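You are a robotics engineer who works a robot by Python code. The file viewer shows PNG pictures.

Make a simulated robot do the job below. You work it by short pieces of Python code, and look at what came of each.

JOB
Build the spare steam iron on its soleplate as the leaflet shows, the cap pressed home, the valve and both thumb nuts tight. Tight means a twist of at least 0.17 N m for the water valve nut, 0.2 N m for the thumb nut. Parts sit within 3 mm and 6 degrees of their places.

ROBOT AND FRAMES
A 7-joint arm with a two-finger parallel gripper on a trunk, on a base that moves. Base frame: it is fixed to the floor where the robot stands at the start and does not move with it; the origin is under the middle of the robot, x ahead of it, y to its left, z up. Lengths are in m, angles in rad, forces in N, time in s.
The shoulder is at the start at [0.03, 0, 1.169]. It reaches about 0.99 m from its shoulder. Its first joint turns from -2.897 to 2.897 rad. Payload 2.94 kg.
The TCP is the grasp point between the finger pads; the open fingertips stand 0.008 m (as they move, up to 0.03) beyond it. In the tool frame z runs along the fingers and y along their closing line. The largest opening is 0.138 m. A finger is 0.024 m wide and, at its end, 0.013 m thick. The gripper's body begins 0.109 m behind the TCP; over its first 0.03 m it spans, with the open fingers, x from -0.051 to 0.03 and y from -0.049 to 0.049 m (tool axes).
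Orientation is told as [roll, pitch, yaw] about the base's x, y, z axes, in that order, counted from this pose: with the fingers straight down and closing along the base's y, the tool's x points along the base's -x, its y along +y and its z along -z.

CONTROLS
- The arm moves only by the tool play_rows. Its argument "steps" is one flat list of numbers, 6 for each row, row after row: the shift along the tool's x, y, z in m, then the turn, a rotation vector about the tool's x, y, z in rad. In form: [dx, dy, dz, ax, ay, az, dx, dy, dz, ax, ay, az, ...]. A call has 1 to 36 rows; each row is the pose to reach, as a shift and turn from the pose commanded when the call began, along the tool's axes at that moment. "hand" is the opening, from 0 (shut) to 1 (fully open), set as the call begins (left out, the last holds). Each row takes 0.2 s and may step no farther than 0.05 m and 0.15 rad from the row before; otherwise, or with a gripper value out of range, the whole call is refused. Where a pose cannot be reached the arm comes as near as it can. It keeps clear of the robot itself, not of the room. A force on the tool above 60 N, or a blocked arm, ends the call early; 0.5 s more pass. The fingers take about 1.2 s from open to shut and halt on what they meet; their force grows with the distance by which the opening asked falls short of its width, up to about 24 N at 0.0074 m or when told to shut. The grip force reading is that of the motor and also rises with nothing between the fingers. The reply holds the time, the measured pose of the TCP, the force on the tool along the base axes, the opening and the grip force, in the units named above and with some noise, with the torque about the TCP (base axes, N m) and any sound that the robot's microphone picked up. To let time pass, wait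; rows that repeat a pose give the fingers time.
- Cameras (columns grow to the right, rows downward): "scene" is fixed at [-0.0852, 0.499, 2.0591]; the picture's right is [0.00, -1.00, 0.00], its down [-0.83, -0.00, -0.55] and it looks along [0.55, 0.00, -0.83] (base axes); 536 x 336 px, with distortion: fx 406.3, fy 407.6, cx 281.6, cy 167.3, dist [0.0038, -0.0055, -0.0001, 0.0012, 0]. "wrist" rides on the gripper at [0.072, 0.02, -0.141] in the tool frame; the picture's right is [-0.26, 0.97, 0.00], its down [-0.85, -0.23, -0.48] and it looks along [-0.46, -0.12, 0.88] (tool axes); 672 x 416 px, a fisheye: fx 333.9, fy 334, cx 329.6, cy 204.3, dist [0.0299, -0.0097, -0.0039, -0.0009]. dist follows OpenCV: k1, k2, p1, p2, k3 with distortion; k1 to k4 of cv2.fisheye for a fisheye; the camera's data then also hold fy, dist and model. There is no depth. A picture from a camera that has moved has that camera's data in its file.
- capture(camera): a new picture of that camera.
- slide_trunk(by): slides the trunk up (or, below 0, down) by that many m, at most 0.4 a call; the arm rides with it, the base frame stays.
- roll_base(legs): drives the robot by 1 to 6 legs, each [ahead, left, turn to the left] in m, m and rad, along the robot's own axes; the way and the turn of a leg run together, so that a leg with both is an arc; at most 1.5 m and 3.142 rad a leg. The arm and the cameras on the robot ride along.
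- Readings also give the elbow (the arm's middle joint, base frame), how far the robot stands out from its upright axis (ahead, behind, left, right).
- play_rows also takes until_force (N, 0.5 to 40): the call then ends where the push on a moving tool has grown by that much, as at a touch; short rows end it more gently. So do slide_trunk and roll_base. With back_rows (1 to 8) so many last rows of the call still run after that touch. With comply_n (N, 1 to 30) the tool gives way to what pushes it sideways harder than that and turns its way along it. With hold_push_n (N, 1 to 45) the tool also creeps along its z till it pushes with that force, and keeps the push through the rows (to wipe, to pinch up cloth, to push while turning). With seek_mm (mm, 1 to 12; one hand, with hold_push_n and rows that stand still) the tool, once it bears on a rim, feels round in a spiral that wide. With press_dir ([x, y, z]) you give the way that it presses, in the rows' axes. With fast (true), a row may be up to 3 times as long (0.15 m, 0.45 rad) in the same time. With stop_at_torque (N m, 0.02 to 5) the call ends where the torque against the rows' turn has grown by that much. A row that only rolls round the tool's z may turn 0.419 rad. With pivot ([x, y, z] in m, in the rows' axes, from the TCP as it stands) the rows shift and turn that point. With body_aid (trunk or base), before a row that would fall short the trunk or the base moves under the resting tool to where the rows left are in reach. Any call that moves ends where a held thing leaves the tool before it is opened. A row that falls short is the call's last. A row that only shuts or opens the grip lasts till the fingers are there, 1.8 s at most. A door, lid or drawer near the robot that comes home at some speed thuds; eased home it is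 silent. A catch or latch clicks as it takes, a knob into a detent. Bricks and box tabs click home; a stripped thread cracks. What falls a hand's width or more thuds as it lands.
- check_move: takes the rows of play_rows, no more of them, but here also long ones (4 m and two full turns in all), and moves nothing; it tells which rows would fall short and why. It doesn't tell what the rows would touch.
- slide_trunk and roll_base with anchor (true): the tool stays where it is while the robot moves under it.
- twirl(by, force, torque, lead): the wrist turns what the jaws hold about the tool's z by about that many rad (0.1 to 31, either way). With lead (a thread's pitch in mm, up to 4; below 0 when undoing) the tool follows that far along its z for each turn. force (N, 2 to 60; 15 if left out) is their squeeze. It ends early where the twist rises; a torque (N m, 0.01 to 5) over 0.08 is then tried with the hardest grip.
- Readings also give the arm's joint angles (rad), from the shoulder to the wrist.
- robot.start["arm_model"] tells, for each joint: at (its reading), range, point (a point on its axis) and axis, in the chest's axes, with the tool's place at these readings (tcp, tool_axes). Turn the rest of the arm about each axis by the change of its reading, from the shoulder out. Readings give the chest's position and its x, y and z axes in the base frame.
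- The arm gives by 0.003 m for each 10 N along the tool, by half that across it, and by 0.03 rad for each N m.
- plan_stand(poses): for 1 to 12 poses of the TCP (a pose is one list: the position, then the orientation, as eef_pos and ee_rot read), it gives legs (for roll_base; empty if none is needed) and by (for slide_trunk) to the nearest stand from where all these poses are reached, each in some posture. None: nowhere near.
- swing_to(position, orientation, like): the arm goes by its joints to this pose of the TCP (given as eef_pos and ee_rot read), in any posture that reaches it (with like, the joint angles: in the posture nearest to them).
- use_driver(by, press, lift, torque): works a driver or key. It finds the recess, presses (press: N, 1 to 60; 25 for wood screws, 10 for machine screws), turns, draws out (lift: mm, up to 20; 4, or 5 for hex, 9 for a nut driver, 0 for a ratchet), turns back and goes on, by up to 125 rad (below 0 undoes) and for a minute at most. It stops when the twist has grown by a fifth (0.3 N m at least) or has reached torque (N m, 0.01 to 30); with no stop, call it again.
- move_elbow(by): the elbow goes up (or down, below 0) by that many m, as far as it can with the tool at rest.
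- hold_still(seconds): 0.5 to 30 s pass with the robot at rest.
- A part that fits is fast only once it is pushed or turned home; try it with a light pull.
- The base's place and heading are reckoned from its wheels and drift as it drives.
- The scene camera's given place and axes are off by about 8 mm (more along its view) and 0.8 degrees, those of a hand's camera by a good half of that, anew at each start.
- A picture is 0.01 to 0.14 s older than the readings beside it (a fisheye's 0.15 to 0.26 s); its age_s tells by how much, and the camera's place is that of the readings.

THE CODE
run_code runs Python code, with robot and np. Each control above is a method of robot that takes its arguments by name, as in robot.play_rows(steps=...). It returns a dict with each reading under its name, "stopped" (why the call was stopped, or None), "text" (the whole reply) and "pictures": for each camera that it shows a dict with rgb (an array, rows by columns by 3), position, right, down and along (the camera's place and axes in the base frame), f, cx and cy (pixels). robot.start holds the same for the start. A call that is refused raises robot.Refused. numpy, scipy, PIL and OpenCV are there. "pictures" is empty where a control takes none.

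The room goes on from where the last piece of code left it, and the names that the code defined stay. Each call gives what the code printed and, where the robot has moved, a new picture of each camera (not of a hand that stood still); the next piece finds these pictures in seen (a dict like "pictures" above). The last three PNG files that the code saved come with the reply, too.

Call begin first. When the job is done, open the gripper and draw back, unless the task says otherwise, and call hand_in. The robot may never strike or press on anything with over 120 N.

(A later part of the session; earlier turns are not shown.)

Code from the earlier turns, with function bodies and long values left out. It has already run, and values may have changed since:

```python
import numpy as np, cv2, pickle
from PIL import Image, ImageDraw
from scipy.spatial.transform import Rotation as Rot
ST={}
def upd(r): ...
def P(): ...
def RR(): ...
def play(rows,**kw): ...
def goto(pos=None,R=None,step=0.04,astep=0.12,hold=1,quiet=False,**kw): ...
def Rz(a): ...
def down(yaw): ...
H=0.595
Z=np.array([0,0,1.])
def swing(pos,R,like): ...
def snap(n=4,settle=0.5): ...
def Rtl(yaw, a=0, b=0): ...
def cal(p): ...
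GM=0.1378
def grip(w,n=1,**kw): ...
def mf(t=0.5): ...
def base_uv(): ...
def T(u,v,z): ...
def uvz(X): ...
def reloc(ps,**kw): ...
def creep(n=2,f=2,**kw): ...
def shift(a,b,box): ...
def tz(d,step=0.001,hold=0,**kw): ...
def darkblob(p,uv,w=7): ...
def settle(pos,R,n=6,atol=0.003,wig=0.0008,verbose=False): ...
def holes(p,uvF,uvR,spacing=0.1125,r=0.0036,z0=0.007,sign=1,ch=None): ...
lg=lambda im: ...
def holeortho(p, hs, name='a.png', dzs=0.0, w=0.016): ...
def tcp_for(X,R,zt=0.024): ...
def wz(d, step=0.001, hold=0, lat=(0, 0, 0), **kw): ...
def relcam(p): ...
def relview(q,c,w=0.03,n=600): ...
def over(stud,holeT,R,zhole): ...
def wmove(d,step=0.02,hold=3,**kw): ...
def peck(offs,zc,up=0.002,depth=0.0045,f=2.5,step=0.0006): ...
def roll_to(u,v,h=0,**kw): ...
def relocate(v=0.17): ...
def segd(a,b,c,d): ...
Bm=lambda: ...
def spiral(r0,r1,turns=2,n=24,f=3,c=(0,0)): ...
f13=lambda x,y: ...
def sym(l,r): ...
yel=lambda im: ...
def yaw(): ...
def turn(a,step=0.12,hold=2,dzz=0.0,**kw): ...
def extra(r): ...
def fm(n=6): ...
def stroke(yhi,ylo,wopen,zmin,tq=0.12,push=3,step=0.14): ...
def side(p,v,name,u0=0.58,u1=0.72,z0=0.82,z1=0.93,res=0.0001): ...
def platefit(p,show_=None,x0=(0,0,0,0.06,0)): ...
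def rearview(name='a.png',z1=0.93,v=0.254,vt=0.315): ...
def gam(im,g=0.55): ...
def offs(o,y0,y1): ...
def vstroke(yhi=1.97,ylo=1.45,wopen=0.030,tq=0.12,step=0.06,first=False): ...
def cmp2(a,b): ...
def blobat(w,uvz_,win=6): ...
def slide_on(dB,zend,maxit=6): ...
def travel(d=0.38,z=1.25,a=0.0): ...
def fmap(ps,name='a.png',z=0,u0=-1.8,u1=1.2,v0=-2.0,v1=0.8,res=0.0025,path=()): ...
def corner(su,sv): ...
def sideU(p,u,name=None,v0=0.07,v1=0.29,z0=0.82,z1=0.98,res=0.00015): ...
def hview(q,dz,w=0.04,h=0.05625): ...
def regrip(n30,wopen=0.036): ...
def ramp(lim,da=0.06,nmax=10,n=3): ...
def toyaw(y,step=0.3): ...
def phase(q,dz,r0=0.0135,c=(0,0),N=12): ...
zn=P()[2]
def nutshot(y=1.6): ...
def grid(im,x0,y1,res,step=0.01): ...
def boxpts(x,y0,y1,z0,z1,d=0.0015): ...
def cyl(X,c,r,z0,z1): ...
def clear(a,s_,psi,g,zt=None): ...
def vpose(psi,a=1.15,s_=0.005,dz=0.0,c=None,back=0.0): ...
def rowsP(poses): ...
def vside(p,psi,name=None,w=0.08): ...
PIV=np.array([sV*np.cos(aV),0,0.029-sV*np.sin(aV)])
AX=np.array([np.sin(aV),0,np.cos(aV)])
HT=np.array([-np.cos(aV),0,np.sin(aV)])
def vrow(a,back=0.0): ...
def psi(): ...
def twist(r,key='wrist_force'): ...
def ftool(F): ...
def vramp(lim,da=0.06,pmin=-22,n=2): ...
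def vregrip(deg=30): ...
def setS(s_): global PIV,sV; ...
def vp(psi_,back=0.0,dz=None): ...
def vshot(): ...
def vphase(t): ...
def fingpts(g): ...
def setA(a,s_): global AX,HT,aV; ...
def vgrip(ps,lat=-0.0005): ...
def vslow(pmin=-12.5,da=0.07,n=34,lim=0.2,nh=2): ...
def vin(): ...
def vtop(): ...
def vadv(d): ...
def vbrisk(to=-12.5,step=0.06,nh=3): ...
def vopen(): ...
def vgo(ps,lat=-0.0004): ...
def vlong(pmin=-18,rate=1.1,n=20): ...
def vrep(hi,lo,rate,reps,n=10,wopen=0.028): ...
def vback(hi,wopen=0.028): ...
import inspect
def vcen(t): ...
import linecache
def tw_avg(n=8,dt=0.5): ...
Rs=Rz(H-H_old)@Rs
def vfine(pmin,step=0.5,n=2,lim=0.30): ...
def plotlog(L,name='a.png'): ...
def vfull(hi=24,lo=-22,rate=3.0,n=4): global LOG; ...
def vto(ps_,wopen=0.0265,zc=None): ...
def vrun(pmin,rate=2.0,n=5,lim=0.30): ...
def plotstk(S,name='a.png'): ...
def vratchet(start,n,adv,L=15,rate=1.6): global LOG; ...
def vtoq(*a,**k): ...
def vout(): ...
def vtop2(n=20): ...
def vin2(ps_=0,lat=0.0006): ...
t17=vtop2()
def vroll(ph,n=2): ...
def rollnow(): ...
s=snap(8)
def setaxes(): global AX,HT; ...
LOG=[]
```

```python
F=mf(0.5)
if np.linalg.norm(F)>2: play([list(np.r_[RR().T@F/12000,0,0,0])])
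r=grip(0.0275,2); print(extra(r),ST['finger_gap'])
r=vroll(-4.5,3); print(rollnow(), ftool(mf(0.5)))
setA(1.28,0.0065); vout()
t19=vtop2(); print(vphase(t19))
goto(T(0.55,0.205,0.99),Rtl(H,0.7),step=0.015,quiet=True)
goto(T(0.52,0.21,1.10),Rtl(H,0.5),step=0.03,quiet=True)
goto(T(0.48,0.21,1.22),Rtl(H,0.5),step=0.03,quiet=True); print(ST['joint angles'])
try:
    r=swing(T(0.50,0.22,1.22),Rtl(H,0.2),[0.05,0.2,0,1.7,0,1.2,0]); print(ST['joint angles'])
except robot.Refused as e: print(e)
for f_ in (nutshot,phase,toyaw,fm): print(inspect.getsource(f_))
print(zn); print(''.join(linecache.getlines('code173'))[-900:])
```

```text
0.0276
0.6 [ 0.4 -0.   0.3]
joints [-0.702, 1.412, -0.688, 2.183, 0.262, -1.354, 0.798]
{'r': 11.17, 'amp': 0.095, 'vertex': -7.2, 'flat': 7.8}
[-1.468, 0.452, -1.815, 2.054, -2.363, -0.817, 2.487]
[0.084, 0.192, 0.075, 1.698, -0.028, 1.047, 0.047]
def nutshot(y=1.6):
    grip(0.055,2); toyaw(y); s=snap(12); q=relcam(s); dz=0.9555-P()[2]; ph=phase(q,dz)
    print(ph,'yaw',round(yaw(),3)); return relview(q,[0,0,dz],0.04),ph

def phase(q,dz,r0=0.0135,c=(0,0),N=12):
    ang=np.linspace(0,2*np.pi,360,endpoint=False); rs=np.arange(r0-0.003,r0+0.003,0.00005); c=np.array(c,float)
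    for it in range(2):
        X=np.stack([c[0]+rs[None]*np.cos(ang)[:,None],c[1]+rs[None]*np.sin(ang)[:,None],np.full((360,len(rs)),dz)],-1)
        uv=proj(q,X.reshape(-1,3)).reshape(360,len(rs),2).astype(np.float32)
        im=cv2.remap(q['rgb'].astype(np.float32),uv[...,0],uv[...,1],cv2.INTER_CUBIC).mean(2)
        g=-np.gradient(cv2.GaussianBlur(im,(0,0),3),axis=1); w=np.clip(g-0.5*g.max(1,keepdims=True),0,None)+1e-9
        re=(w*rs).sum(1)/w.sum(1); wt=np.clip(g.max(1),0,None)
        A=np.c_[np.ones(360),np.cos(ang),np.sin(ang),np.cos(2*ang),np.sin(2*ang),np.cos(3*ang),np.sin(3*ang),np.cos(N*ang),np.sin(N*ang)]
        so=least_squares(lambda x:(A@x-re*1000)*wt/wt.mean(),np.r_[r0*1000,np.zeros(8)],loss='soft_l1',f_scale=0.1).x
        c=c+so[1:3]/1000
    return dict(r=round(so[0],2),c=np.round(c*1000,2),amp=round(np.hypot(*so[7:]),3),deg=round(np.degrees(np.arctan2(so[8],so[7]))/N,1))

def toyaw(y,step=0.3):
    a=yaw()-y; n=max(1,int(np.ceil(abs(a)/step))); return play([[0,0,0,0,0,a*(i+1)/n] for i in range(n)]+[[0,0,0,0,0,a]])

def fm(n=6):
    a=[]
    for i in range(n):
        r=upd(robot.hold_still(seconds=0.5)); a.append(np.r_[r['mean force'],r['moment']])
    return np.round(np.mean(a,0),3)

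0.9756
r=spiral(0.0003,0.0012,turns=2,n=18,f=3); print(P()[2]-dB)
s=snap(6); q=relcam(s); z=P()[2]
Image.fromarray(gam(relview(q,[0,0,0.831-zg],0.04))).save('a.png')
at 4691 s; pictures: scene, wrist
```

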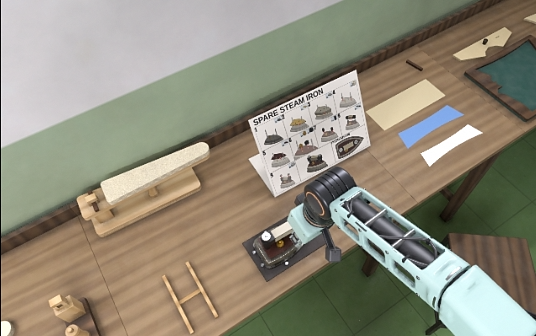

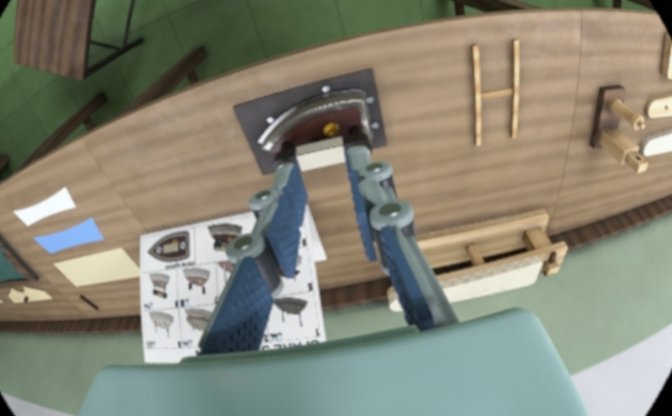

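```python
grip(GM)
roll_to(0.09,0.2,0.05)
goto(T(0.66,0.2,1.07),down(H),quiet=True); p1=cal(snap(6))
goto(T(0.64,0.26,1.05),down(H+0.5),quiet=True); p2=cal(snap(6))
H_old=H; x=reloc([p1,p2]); Rs=Rz(H-H_old)@Rs; print(H,base_uv(),yaw())
grip(0.055,2)
goto(T(0.649,0.1275,1.03),down(H+1.3),quiet=True); toyaw(1.6)
goto(T(0.649,0.1275,1.0),RR(),step=0.01,until_force=3,quiet=True)
settle(T(0.649,0.1275,0.995),RR(),3)
s=snap(12); q=relcam(s); dz=0.9555-P()[2]; ph=phase(q,dz); print(ph,yaw(),uvz(P()),ST['joint angles'])
Image.fromarray(relview(q,[0,0,dz],0.05)).save('a.png')
```

```text
dt 1.5 [0.0926 0.1941 0.0485] None [0.557, 0.283, 0.288, 0.283]
mat: du,dv mm [-1.1  -0.18] dth -0.0037 dz 0.0 n [60 60 59 52] rms 0.38
0.4767913226586499 [0.0911 0.1932 0.0482] 0.5022086773413501
settled; rot err [0. 0. 0.] res [-0.1  0.1  0. ]
{'r': np.float64(13.45), 'c': array([-2.24,  0.13]), 'amp': np.float64(0.133), 'deg': np.float64(-0.6)} 1.59620867734135 [0.6499 0.1262 0.9947] [0.45, 0.702, 0.375, 1.642, -0.319, 0.857, -1.491]
at 4706 s; pictures: scene, wrist, a.png
```

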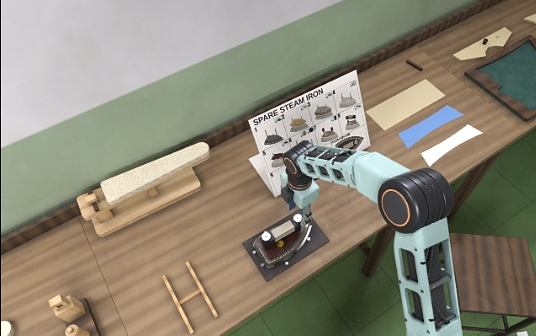

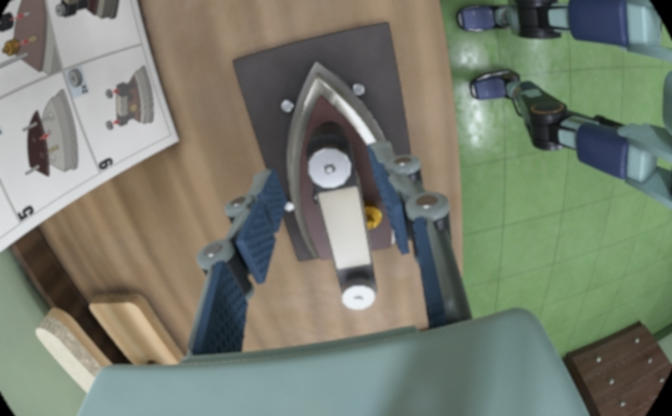

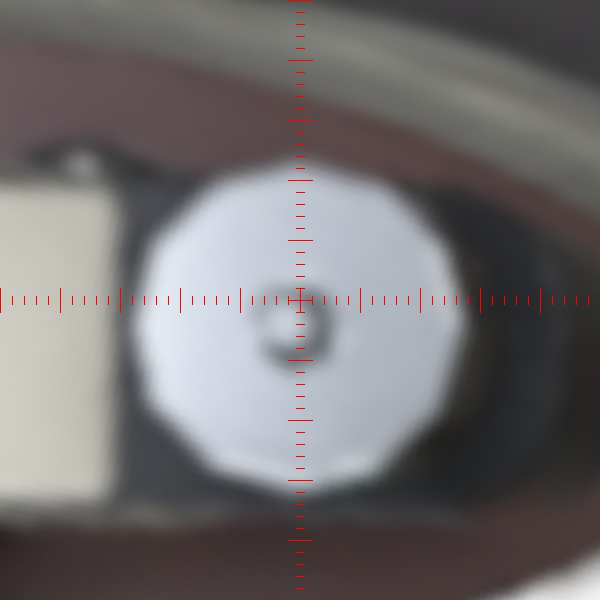

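```python
wmove([-0.0022,0.0001,0],hold=1)
toyaw(np.radians(75-0.6+2))
r=wz(P()[2]-zn,0.003,until_force=3)
r=grip(0.0,4); F=mf(0.5); print(ST['finger_gap'],F,extra(r))
if np.hypot(*F[:2])>1.5: play([list(np.r_[RR().T@(np.r_[F[:2],0]/9000),0,0,0])])
TL=[]
def tstep(da,n=3):
    F=np.array(ST.get('mean force',ST['wrist_force'])); c=RR().T@(np.r_[F[:2]/12000*(np.hypot(*F[:2])>2.5),F[2]/5000*(abs(F[2])>2.5)])
    m=max(2,int(np.ceil(abs(da)/1.5)))
    r=play([list(np.r_[c*(j+1)/m,0,0,np.radians(da)*(j+1)/m]) for j in range(m)]); e=extra(r)
    a=[upd(robot.hold_still(seconds=0.5)) for i in range(n)]; e+=''.join(extra(x) for x in a)
    M=np.mean([x['moment'][2] for x in a]); TL.append((np.degrees(yaw()),M,r['moment'][2],ST['finger_gap']))
    print('yaw %.1f M %.3f (moving %.2f)'%TL[-1][:3],np.round(ST['mean force'],1),ST['finger_gap'],e,r['stopped'] or '')
    return M,('heard' in e or bool(r['stopped']))
for k in range(8):
    M,bad=tstep(1.2)
    if bad or M>0.28: break
for k in range(4): print(ST['time'],fm(8)[5])
```

```text
wz [0.6471 0.1278 0.973 ] F [0.1, 0.3, 0.4] M [-0.03, 0.01, -0.02] gap 0.0547 
0.0263 [-0.2  -0.18  0.29] 
yaw 75.4 M -0.010 (moving 0.01) [ 0.  -0.1 -0.1] 0.0263  
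yaw 74.1 M -0.057 (moving -0.08) [-0.8 -0.4 -3.2] 0.0259  
yaw 72.9 M -0.027 (moving -0.01) [-1.1 -0.4 -0.4] 0.0259  
yaw 71.6 M -0.067 (moving -0.01) [-0.6 -0.4  0. ] 0.0255  
yaw 70.5 M -0.077 (moving -0.09) [2.7 0.  0.1] 0.0255  
yaw 69.4 M -0.030 (moving -0.10) [-0.6 -0.4 -0.6] 0.0251  
yaw 68.1 M 0.070 (moving 0.11) [-0.5 -0.7  0. ] 0.0251  
yaw 67.0 M 0.093 (moving 0.14) [-0.2 -0.1 -0.2] 0.0251  
4728.0 0.042
4732.1 0.028
4736.1 0.018
4740.2 0.016
at 4744 s; pictures: scene, wrist
```

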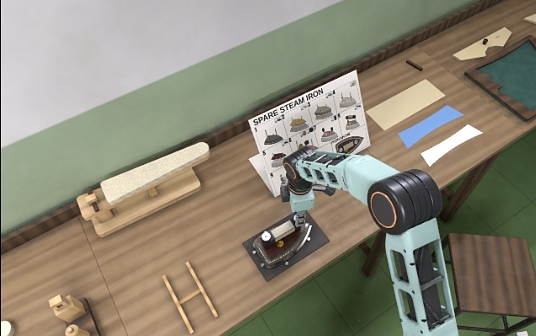

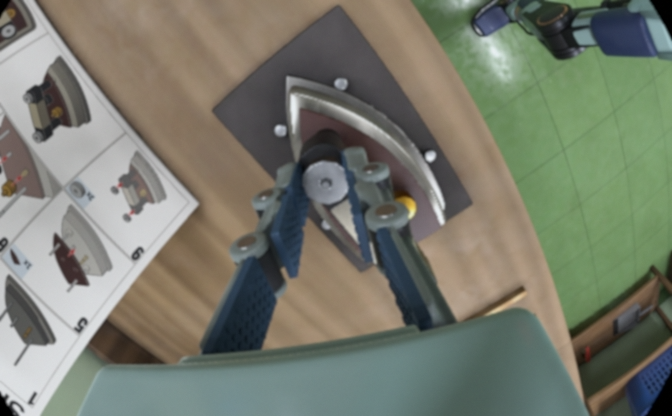

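```python
print(uvz(P()))
for k in range(8):
    M,bad=tstep(1.2)
    if bad or M>0.28: break
for k in range(4): print(ST['time'],fm(8)[5])
```

```text
[0.6471 0.1281 0.9735]
yaw 66.0 M 0.123 (moving 0.25) [-0.6  0.4 -0. ] 0.0249  
yaw 64.8 M 0.120 (moving 0.21) [-0.   2.8  0.3] 0.0251  
yaw 63.7 M 0.133 (moving 0.27) [-0.2  2.4 -0. ] 0.0251  
yaw 62.8 M 0.317 (moving 0.32) [-0.4  2.9 -0.4] 0.0251  
4753.1 0.272
4757.2 0.245
4761.3 0.2
4765.4 0.175
at 4769 s; pictures: scene, wrist
```

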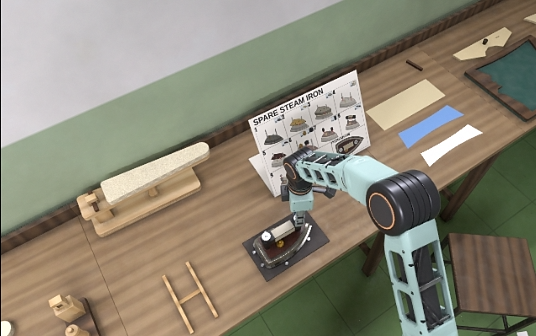

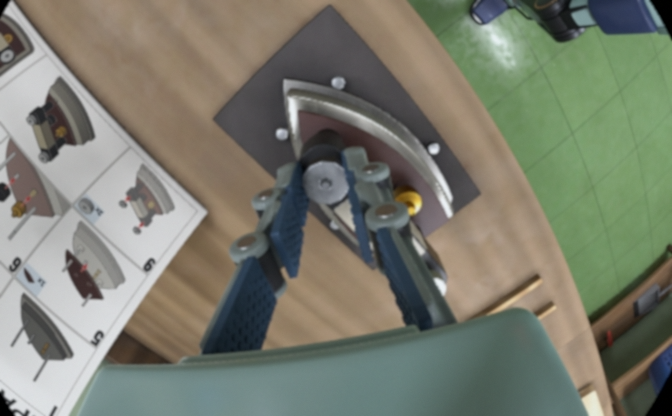

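```python
n0=len(TL)
for k in range(14):
    M,bad=tstep(-1.5,2)
    if bad or M<-0.40: break
```

```text
yaw 63.4 M -0.045 (moving -0.04) [ 0.1  2.7 -0.2] 0.0251  
yaw 64.9 M -0.030 (moving -0.06) [ 1.3 -2.1 -0.5] 0.0251  
yaw 66.5 M -0.060 (moving -0.21) [-0.2 -2.4  0.1] 0.0251  
yaw 67.9 M -0.060 (moving -0.25) [ 1.8 -3.1 -0.3] 0.0251  
yaw 69.3 M -0.065 (moving -0.25) [-0.6 -0.5  0.1] 0.0251  
yaw 71.2 M -0.060 (moving -0.22) [ 0.3 -0.2 -0.2] 0.0251  
yaw 72.4 M -0.045 (moving -0.26) [-0.5 -0.  -0.2] 0.0251  
yaw 73.8 M -0.090 (moving -0.14) [-0.4 -0.3 -0. ] 0.0251  
yaw 75.4 M -0.045 (moving -0.26) [ 2.3 -0.5 -0.4] 0.0251  
yaw 76.7 M -0.085 (moving -0.21) [ 2.5 -0.5 -0.2] 0.0251  
yaw 78.2 M -0.075 (moving -0.20) [ 2.4 -0.8 -0.4] 0.0251  
yaw 79.8 M -0.070 (moving -0.28) [ 0.3 -0.5 -0.4] 0.0251  
yaw 81.5 M -0.090 (moving -0.24) [-0.8  0.1  0.2] 0.0251  
yaw 83.0 M -0.070 (moving -0.16) [ 2.8  0.  -0. ] 0.0251
at 4793 s; pictures: scene, wrist
```

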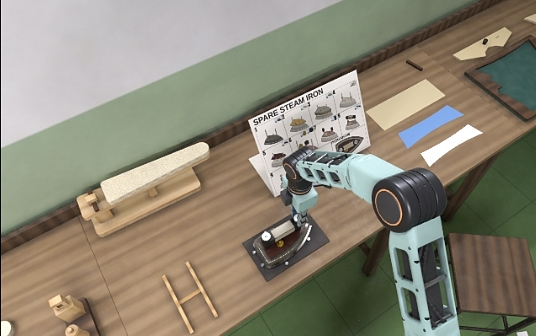

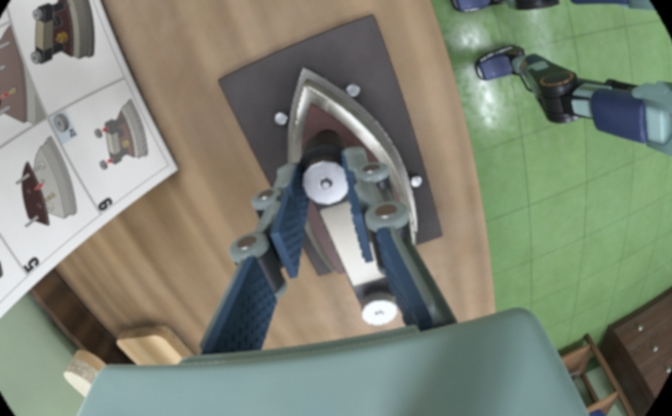

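```python
for k in range(30):
    da=1.5 if np.degrees(yaw())>76 else 0.6
    M,bad=tstep(da,2)
    if bad or M>0.36: break
```

```text
yaw 81.7 M 0.115 (moving 0.17) [-0.6  0.1 -0.1] 0.0251  
yaw 80.1 M 0.125 (moving 0.21) [-0.9 -0.7 -0.1] 0.025  
yaw 78.7 M 0.110 (moving 0.27) [-1.  -0.4 -0.4] 0.025  
yaw 77.2 M 0.105 (moving 0.12) [-0.6  0.1  0.3] 0.025  
yaw 75.8 M 0.120 (moving 0.29) [-0.6 -0.1  2.9] 0.025  
yaw 75.3 M 0.085 (moving 0.23) [ 0.1 -0.1  0. ] 0.025  
yaw 74.7 M 0.125 (moving 0.22) [ 0.2 -0.   0.2] 0.025  
yaw 74.2 M 0.115 (moving 0.23) [-0.4  0.2  0. ] 0.025  
yaw 73.4 M 0.070 (moving 0.11) [-0.2 -0.2 -0.5] 0.025  
yaw 72.8 M 0.140 (moving 0.18) [-0.2 -0.2  0.1] 0.025  
yaw 72.1 M 0.105 (moving 0.24) [-0.6  0.2 -0.2] 0.025  
yaw 71.7 M 0.120 (moving 0.21) [0.  0.1 0.4] 0.025  
yaw 71.0 M 0.120 (moving 0.18) [ 0.1 -0.2 -0. ] 0.025  
yaw 70.4 M 0.115 (moving 0.23) [0.  0.2 0.1] 0.025  
yaw 69.7 M 0.090 (moving 0.27) [-2.7  0.7  0.5] 0.025  
yaw 69.2 M 0.090 (moving 0.25) [-0.7 -0.1  0.2] 0.025  
yaw 68.6 M 0.115 (moving 0.20) [-0.2 -0.2 -0.1] 0.025  
yaw 68.1 M 0.150 (moving 0.24) [ 0.  -0.2 -0.3] 0.025  
yaw 67.5 M 0.130 (moving 0.24) [-0.2 -0.1 -0.3] 0.025  
yaw 66.6 M 0.095 (moving 0.23) [-0.1 -0.1 -0.2] 0.025  
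yaw 66.2 M 0.110 (moving 0.21) [ 0.  -0.3 -0.5] 0.025  
yaw 65.7 M 0.110 (moving 0.22) [ 0.2 -0.  -0.1] 0.025  
yaw 64.8 M 0.115 (moving 0.29) [ 0.2 -0.   0.3] 0.025  
yaw 64.4 M 0.100 (moving 0.28) [-0.2 -0.   0.1] 0.025  
yaw 64.0 M 0.145 (moving 0.19) [-2.8  0.2  0. ] 0.025  
yaw 63.0 M 0.165 (moving 0.22) [-0.2 -0.   0.1] 0.025  
yaw 63.0 M 0.240 (moving 0.29) [ 0.1  0.  -0.1] 0.025  
yaw 62.4 M 0.370 (moving 0.44) [ 0.3 -0.2 -0. ] 0.025
at 4839 s; pictures: scene, wrist
```

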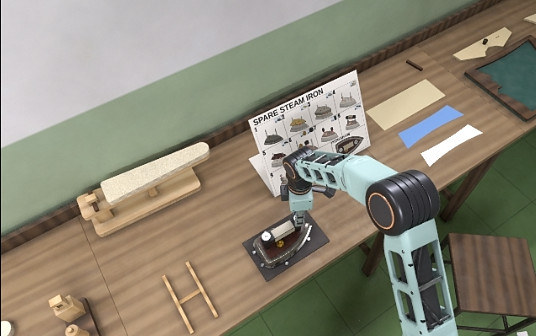

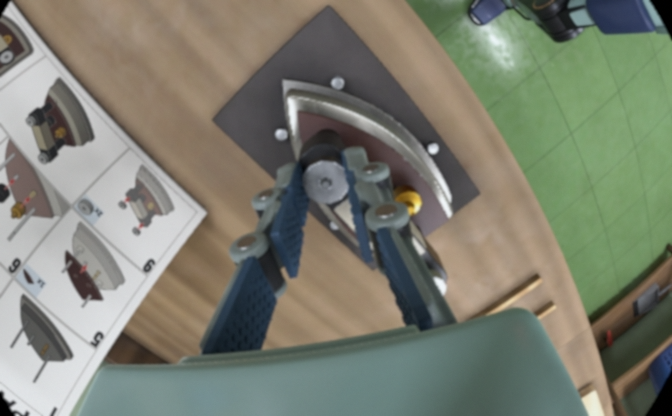

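```python
print(fm(3))
r=grip(0.04,2); print(extra(r))
grip(0.055,2); toyaw(1.6); wz(-0.02,0.005,hold=2)
for k in range(2):
    s=snap(12); q=relcam(s); dz=0.9555-P()[2]; ph=phase(q,dz); print(ph,yaw(),uvz(P()))
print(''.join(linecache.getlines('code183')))
```

```text
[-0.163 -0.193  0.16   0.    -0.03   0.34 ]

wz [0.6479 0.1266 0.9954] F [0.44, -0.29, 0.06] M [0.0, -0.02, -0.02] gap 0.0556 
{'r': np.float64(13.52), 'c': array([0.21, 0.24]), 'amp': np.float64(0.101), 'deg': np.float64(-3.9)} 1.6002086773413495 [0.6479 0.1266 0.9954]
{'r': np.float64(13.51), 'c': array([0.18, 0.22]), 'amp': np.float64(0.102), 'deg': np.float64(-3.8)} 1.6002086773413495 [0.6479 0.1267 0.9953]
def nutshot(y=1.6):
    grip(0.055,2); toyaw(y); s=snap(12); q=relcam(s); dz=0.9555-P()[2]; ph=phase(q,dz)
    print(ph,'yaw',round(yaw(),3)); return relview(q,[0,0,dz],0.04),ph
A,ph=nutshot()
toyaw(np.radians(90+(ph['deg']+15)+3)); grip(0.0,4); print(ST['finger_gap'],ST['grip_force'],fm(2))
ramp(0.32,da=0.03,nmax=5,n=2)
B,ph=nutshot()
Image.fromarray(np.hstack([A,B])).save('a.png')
at 4845 s; pictures: scene, wrist
```

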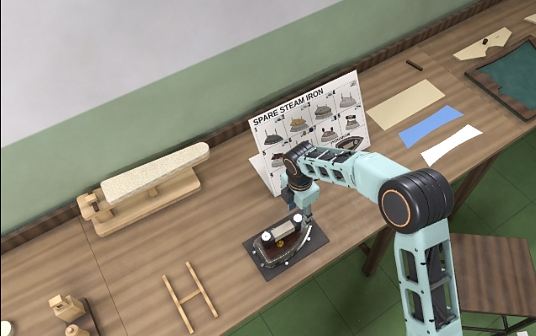

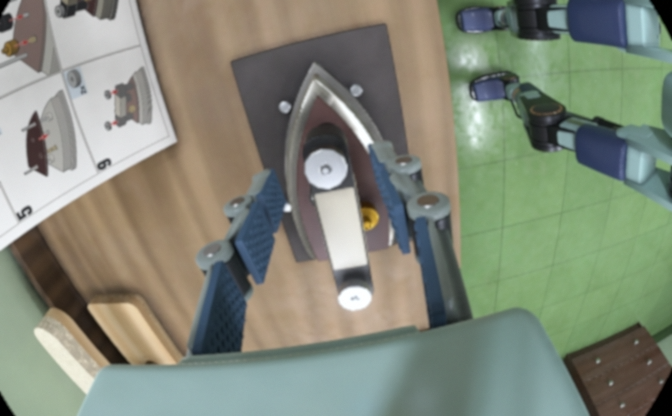

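```python
def tovalve(ps_=0):
    global Rs
    goto(T(0.64,0.16,1.07),down(H),quiet=True); grip(GM)
    goto(T(0.60,0.2,1.08),Rtl(H,0.1),quiet=True)
    roll_to(-0.03,0.205,base_uv()[2])
    ps=[]
    for u_,v_,z_,a_ in ((0.60,0.16,1.07,0.1),(0.64,0.2,1.05,0.1)):
        goto(T(u_,v_,z_),Rtl(H,a_),astep=0.14,quiet=True); ps.append(cal(snap(6)))
    H_old=H; reloc(ps); Rs=Rz(H-H_old)@Rs
    goto(T(0.54,0.205,1.03),Rtl(H,0.6),quiet=True); grip(0.028,3)
    p,R=vp(0,0.06,0.004); goto(p+Z*0.04,R,step=0.02,quiet=True)
    goto(*vp(0,0.035,0.004),step=0.008,until_force=3,quiet=True); print(ST['joint angles'])
wz(-0.04,0.01)
setA(1.28,0.0065); dzV=0.0015
tovalve()
if vin2(4):
    r=grip(0.0,4); F=mf(0.5); print(ST['finger_gap'],ftool(F),np.round(uvz(P()+RR()@PIV),4))
    if np.linalg.norm(F)>2: play([list(np.r_[RR().T@F/12000,0,0,0])])
    LOG=[]; vfine(-16,step=0.6,n=3); plotlog(LOG)
```

```text
wz [0.6473 0.1275 1.0361] F [0.1, -0.2, 0.7] M [0.0, -0.04, 0.01] gap 0.0556 
dt 1.5 [-0.028   0.2052  0.0512] None [0.546, 0.283, 0.288, 0.283]
mat: du,dv mm [ 0.28 -1.33] dth -0.0007 dz 0.0 n [60 57 28 60] rms 0.49
[0.047, 1.148, -0.019, 2.171, -0.01, -1.457, 0.017]
settled; rot err [-1.4 -3.2  1.3] res [ 0.3 -0.9 -0.1]
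in None [0.6283 0.206  0.8947]
0.0228 [-0.3  1.3  0. ] [0.6283 0.2061 0.8949]
at 4944 s; pictures: scene, wrist, a.png
```

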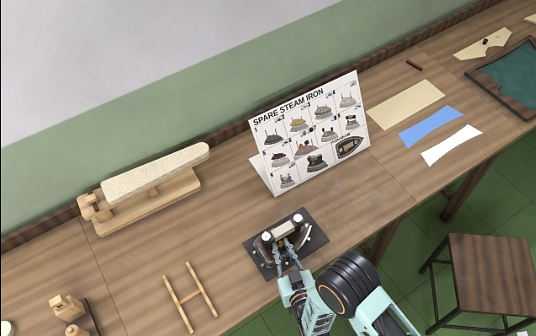

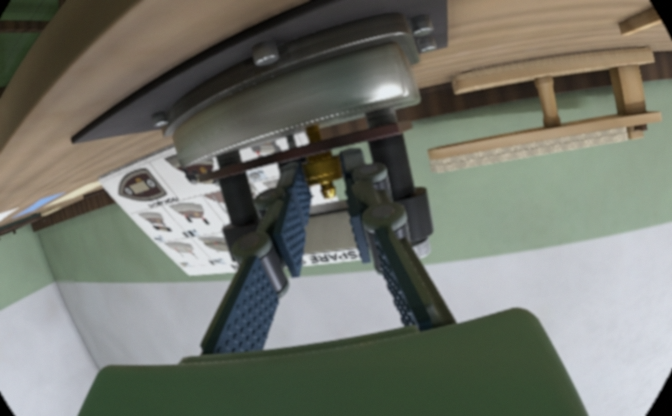

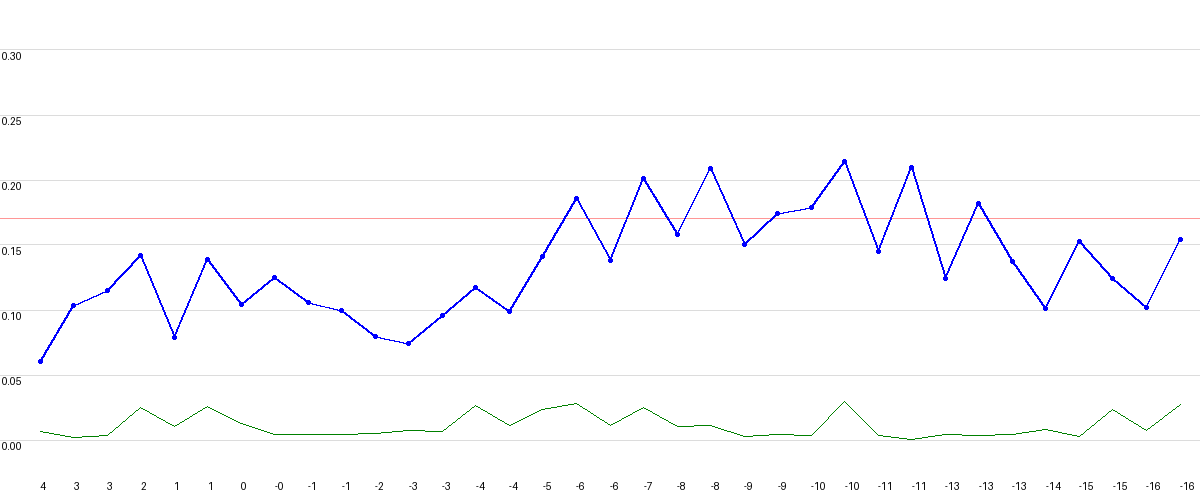

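```python
FS=[LOG]
for k in range(2):
    if not vtoq(3+2*k): break
    out=[]
    for j in range(6):
        F=np.array(ST.get('mean force',ST['wrist_force'])); c=RR().T@F/15000*(np.linalg.norm(F)>2.5)
        r=play([list(np.array(vrow(-np.radians(2.6)*(i+1)/6))+np.r_[c*(i+1)/6,0,0,0]) for i in range(6)]); t_=tw_avg(2)
        out.append((round(psi()),twist(r),t_[0]))
        if r['stopped'] or extra(r) or t_[3]: print(r['stopped'],extra(r),t_[3]); break
    print(out)
vopen(); t20=vtop2(); print(vphase(t20))
```

```text
[(6, -0.068, -0.028), (8, -0.135, -0.036), (11, -0.142, -0.054), (14, -0.18, -0.04), (16, -0.205, -0.061), (19, -0.126, -0.037)]
[(7, -0.137, -0.038), (10, -0.084, -0.032), (13, -0.062, -0.014), (15, -0.094, -0.017), (18, -0.192, -0.031), (20, -0.084, -0.066)]
joints [0.052, 1.133, -0.01, 2.183, -0.009, -1.454, 0.009]
{'r': 11.19, 'amp': 0.064, 'vertex': 0.8, 'flat': -14.2}
at 5007 s; pictures: scene, wrist
```

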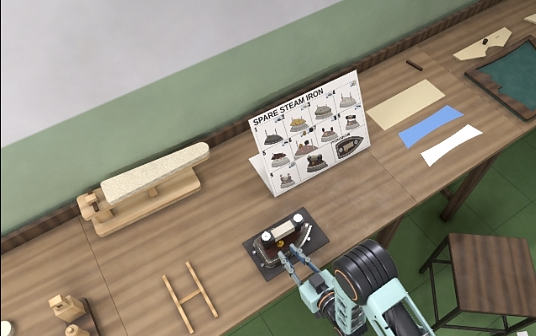

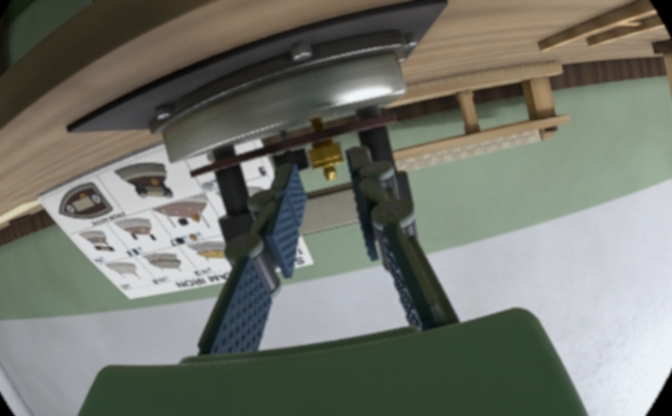

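```python
if vin2(8):
    for hi,lo in ((8,-10),(4,-13),(1,-14)):
        if not vtoq(hi): break
        LOG=[]; bad=vfine(lo,step=0.6,n=2); FS.append(LOG)
        if bad: break
plotstk(FS)
```

```text
settled; rot err [-0.8  0.7  1.8] res [ 1.6  1.  -0.1]
in None [0.6288 0.2057 0.8937]
at 5152 s; pictures: scene, wrist, a.png
```

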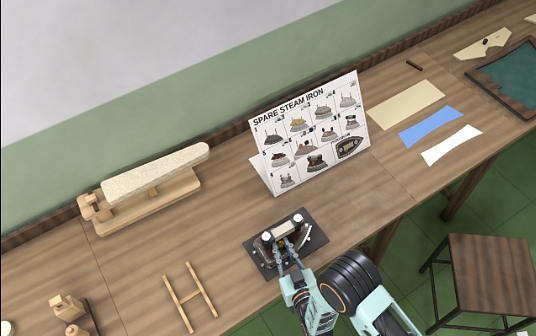

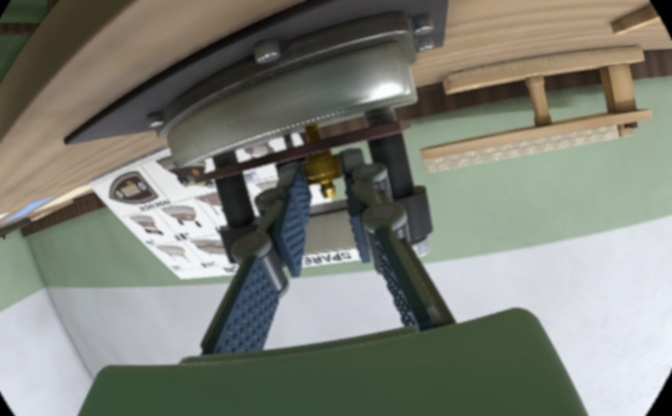

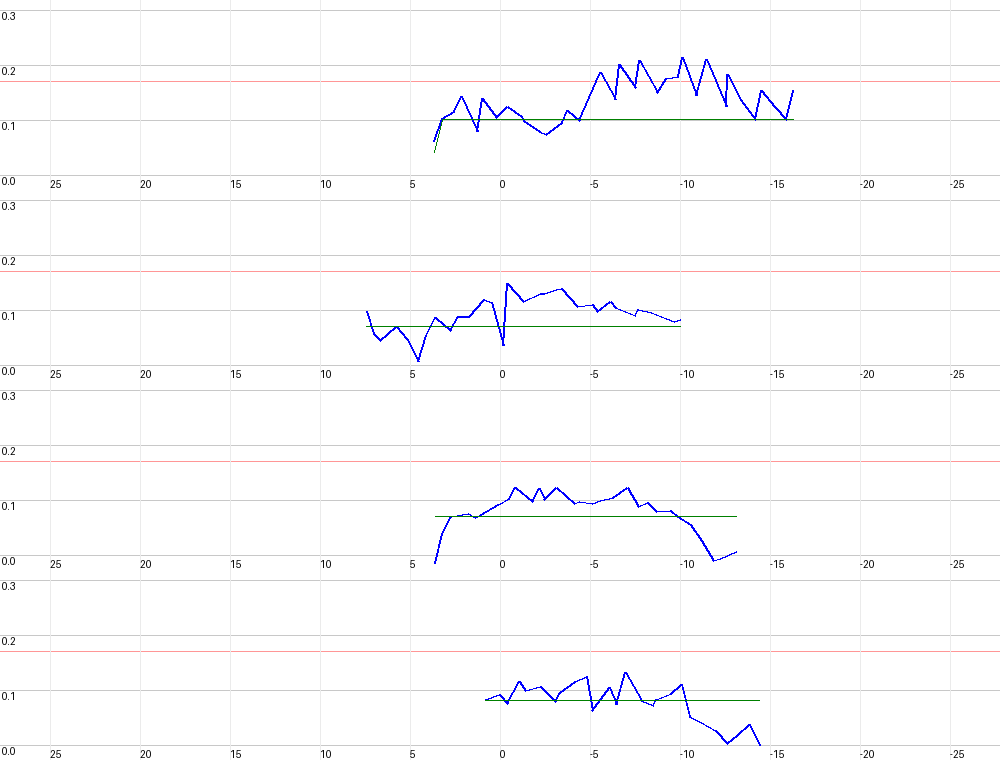

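```python
print(np.round(uvz(P()+RR()@PIV),4), rollnow(), ST['grip_force'], tw_avg(4))
for L in FS[1:]: print(np.round(np.array([l[2] for l in L])[::3],1).tolist())
vopen(); t21=vtop2(); print(vphase(t21))
Image.fromarray(np.hstack([gam(relview(t[0],[*t[1],t[2]],0.036,450)) for t in (t19,t20,t21)])).save('a.png')
```

```text
[0.631  0.2053 0.8949] 0.1 23.6 (0.0, array([0.4, 0.5, 0.7]), array([0.8, 5.8, 0. ]), '')
[[-0.2, 0.9, 0.4], [-0.8, 0.9, -0.2], [-0.1, 0.3, 0.3], [0.5, 2.0, 0.2], [0.4, 0.3, 0.3], [0.2, 0.1, 0.2], [0.1, 2.5, 0.3], [0.2, 0.1, 0.1], [0.1, 0.1, 0.6], [-0.2, -0.1, 0.2], [0.2, -0.1, 0.1]]
[[-0.3, 1.2, 0.5], [0.1, 0.3, 0.3], [-0.3, 1.4, 0.5], [1.8, 0.7, 0.1], [0.1, 1.0, 0.6], [-0.7, 0.8, 0.6], [0.0, 0.1, 0.5], [-1.5, 0.1, 0.3], [-0.1, 0.2, 0.4], [-0.1, 0.0, 0.7]]
[[-0.2, 0.2, 0.3], [0.2, 2.4, 0.2], [0.1, 1.1, 0.6], [-0.3, 0.2, 0.6], [-0.0, 0.5, 0.6], [-0.2, 0.1, 0.7], [-0.3, -0.3, 0.4], [-0.4, 0.3, 0.2], [0.3, 0.5, 0.4]]
joints [0.021, 1.134, -0.045, 2.185, 0.0, -1.456, 0.037]
{'r': 11.21, 'amp': 0.087, 'vertex': -2.0, 'flat': 13.0}
at 5177 s; pictures: scene, wrist, a.png
```

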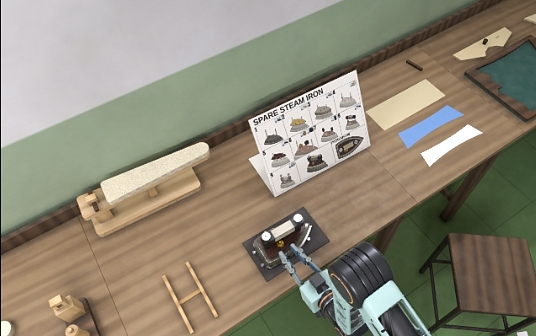

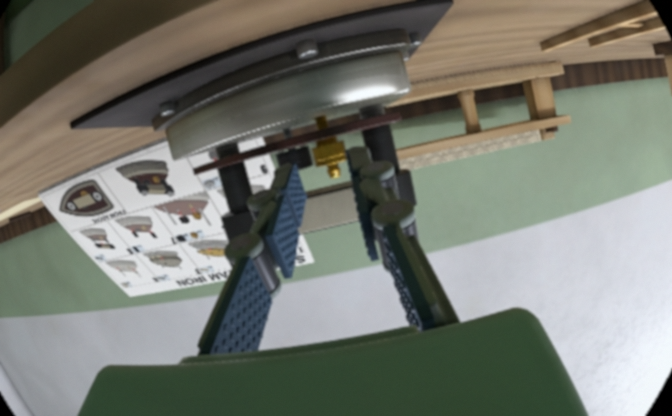

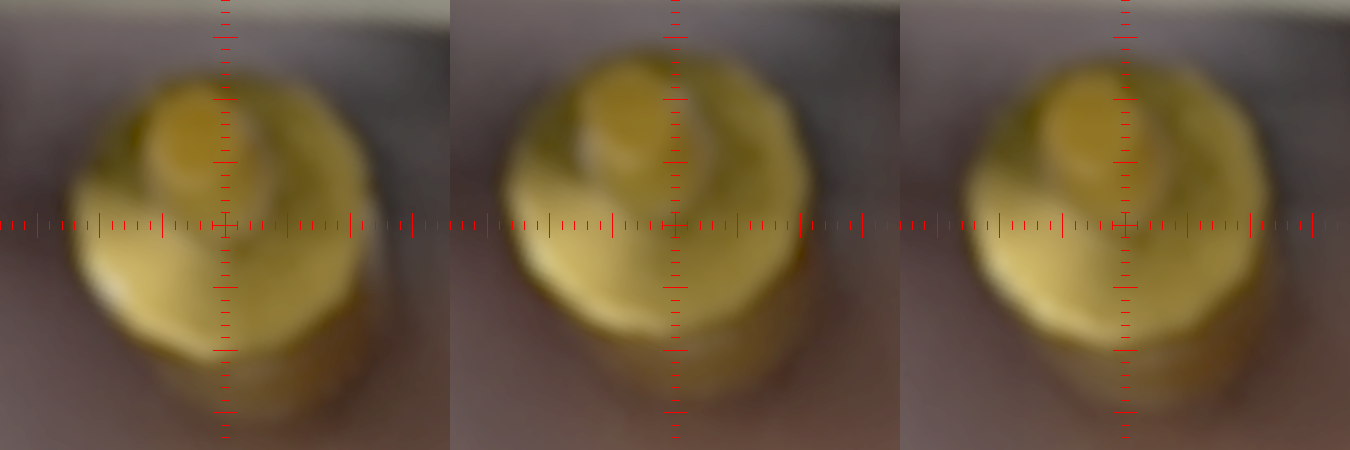

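```python
setS(0.007); dzV=0.0006
def vcyc(n,hi,lo,rate=1.6,seg=9):
    global LOG
    for k in range(n):
        LOG=[]
        if not vtoq(hi): return True
        p0_=uvz(P()+RR()@PIV)
        bad=vrun(lo,rate=rate,n=seg); print('gap',LOG[0][3],[round(l[1],2) for l in LOG], np.round(p0_,4))
        if bad: return True
    return False
FH=2.0
if vin2(7):
    if not vcyc(6,6,-14):
        vopen(); t22=vtop2(); print(vphase(t22),vcen(t22))
```

```text
settled; rot err [ 3.7 -2.3  0. ] res [ 1.1  1.1 -0.3]
in None [0.6286 0.204  0.8937]
gap 0.0224 [0.06, 0.08, 0.11, 0.16, 0.17, 0.17, 0.12] [0.6299 0.2059 0.8938]
gap 0.0226 [0.11, 0.19, 0.17, 0.12, 0.14, 0.18, 0.14] [0.6295 0.2051 0.8927]
gap 0.023 [0.06, 0.14, 0.16, 0.22, 0.2, 0.19, 0.14] [0.6287 0.2055 0.8931]
gap 0.0228 [0.12, 0.13, 0.14, 0.16, 0.21, 0.17, 0.21, 0.2] [0.629  0.2055 0.8928]
gap 0.0229 [0.07, 0.17, 0.06, 0.16, 0.22, 0.18, 0.16] [0.6303 0.2068 0.8926]
gap 0.023 [0.14, 0.06, 0.06, 0.14, 0.21, 0.19, 0.16, 0.04] [0.6299 0.2039 0.8943]
joints [-0.003, 1.131, -0.068, 2.189, 0.002, -1.454, 0.068]
{'r': 11.26, 'amp': 0.102, 'vertex': -8.8, 'flat': 6.2} [2.99 0.23]
at 5351 s; pictures: scene, wrist
```

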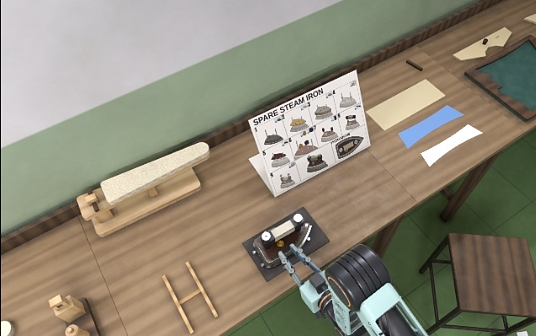

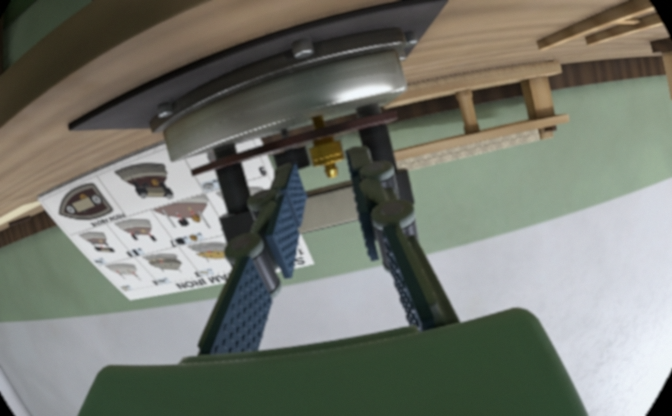

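```python
if vin2(2):
    if not vcyc(8,1,-15):
        vopen(); t23=vtop2(); print(vphase(t23),vcen(t23))
```

```text
settled; rot err [-2.  -1.1  2.4] res [ 0.6 -0.4  0.2]
in None [0.629  0.2056 0.8938]
gap 0.0227 [0.15, 0.16, 0.25, 0.18, 0.19, 0.19] [0.6291 0.2055 0.8937]
gap 0.023 [0.12, 0.1, 0.23, 0.19, 0.16, 0.16, 0.11] [0.6304 0.2058 0.8939]
gap 0.0226 [0.11, 0.1, 0.2, 0.2, 0.16, 0.16] [0.6294 0.2053 0.8932]
gap 0.023 [0.12, 0.13, 0.18, 0.16, 0.19, 0.14] [0.6293 0.2057 0.8938]
gap 0.0229 [0.15, 0.12, 0.13, 0.19, 0.15, 0.11] [0.6289 0.206  0.8958]
gap 0.0229 [0.15, 0.1, 0.15, 0.18, 0.14, 0.15] [0.6301 0.2052 0.8956]
gap 0.0228 [0.1, 0.08, 0.14, 0.18, 0.19, 0.15] [0.6306 0.2046 0.8944]
gap 0.0228 [0.15, 0.15, 0.17, 0.22, 0.16, 0.15] [0.6311 0.2057 0.8923]
joints [-0.044, 1.134, -0.103, 2.187, 0.023, -1.452, 0.098]
{'r': 11.11, 'amp': 0.086, 'vertex': -6.3, 'flat': 8.7} [2.01 1.18]
at 5539 s; pictures: scene, wrist
```

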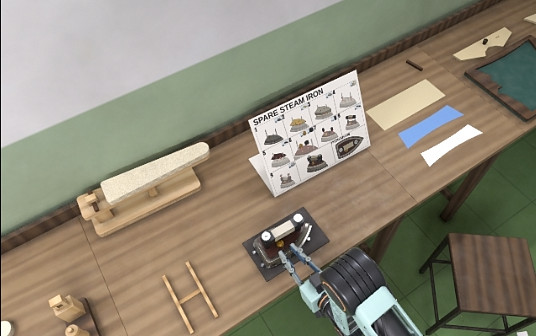

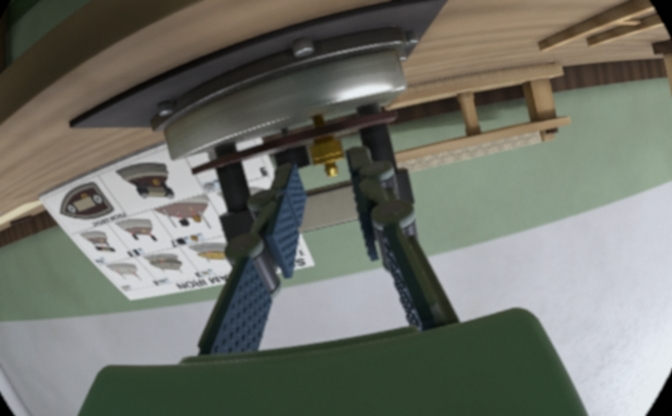

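```python
ok=vin2(1)
for attempt in range(4):
    if not ok or not vtoq(0.5): break
    LOG=[]
    if vrun(-4.5,rate=1.6,n=8): break
    good=False; out=[]
    while psi()>-12:
        F=np.array(ST['mean force']); c=RR().T@F/15000*(np.linalg.norm(F)>2)
        r=play([list(np.array(vrow(np.radians(0.55)))+np.r_[c,0,0,0])]); t_=tw_avg(3); out.append((round(psi(),1),t_[0]))
        if extra(r) or t_[3] or r['stopped']: print(extra(r),t_[3],r['stopped']); ok=False; break
        if t_[0]>=0.2: good=True; break
    print(out)
    if good:
        print('hold',[tw_avg(4)[0] for i in range(3)]); break
r=grip(0.029,2); print(extra(r),ST['finger_gap'])
vout()
```

```text
settled; rot err [-2.2  1.1  0.8] res [-0.5 -1.6 -1.5]
in None [0.6277 0.205  0.8952]
[(np.float64(-4.8), 0.155), (np.float64(-5.7), 0.13), (np.float64(-5.9), 0.148), (np.float64(-6.7), 0.153), (np.float64(-7.0), 0.158), (np.float64(-7.7), 0.143), (np.float64(-8.0), 0.249)]
hold [0.221, 0.186, 0.151]
 0.0287
at 5580 s; pictures: scene, wrist
```

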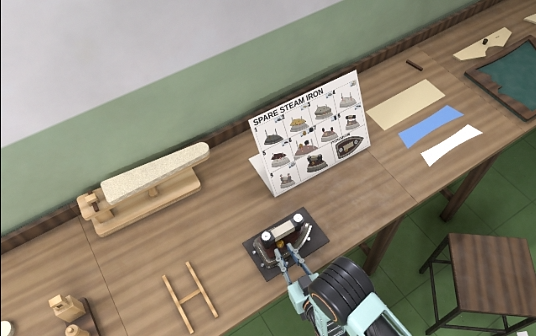

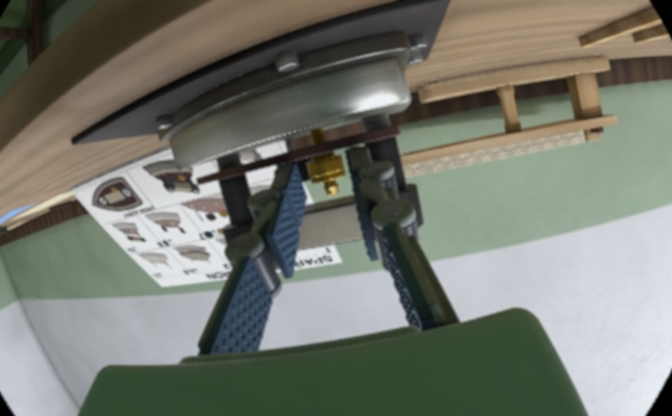

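```python
goto(*vp(0,0.05,0.006),step=0.008,astep=0.06,until_force=4,quiet=True)
grip(GM,2)
goto(T(0.585,0.19,0.905),Rtl(H,1.28),step=0.008,until_force=3,quiet=True)
s=cal(snap(16)); print(uvz(s['position'])); im=sideU(s,0.645,'a.png')
goto(T(0.54,0.2,0.96),Rtl(H,1.1),step=0.02,quiet=True)
goto(T(0.54,0.2,1.08),Rtl(H,0.3),quiet=True)
roll_to(0.09,0.2,0.05)
goto(T(0.66,0.2,1.07),down(H),quiet=True); p1=cal(snap(6))
goto(T(0.64,0.26,1.05),down(H+0.5),quiet=True); p2=cal(snap(6))
H_old=H; x=reloc([p1,p2]); Rs=Rz(H-H_old)@Rs
grip(0.055,2)
goto(T(0.648,0.24,1.03),down(H+1.3),quiet=True); toyaw(1.6)
goto(T(0.648,0.24,1.0),RR(),step=0.01,until_force=3,quiet=True)
settle(T(0.648,0.24,0.995),RR(),3)
s=snap(12); q=relcam(s); dz=0.9555-P()[2]; ph=phase(q,dz); print(ph,yaw(),uvz(P()),ST['joint angles'])
Image.fromarray(relview(q,[0,0,dz],0.05)).save('b.png')
```

```text
[0.4178 0.2127 0.8737]
dt 1.1 [0.0958 0.1968 0.0529] None [0.59, 0.283, 0.287, 0.283]
mat: du,dv mm [ 0.72 -0.37] dth -0.0038 dz 0.0 n [60 60 60 51] rms 0.6
settled; rot err [0. 0. 0.] res [-0.6  0.1 -0.4]
{'r': np.float64(13.34), 'c': array([ 1.84, -0.12]), 'amp': np.float64(0.12), 'deg': np.float64(5.3)} 1.595670869386403 [0.6469 0.2394 0.9957] [0.417, 0.752, 0.623, 1.665, -0.532, 0.897, -1.127]
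at 5602 s; pictures: scene, wrist, a.png, b.png
```

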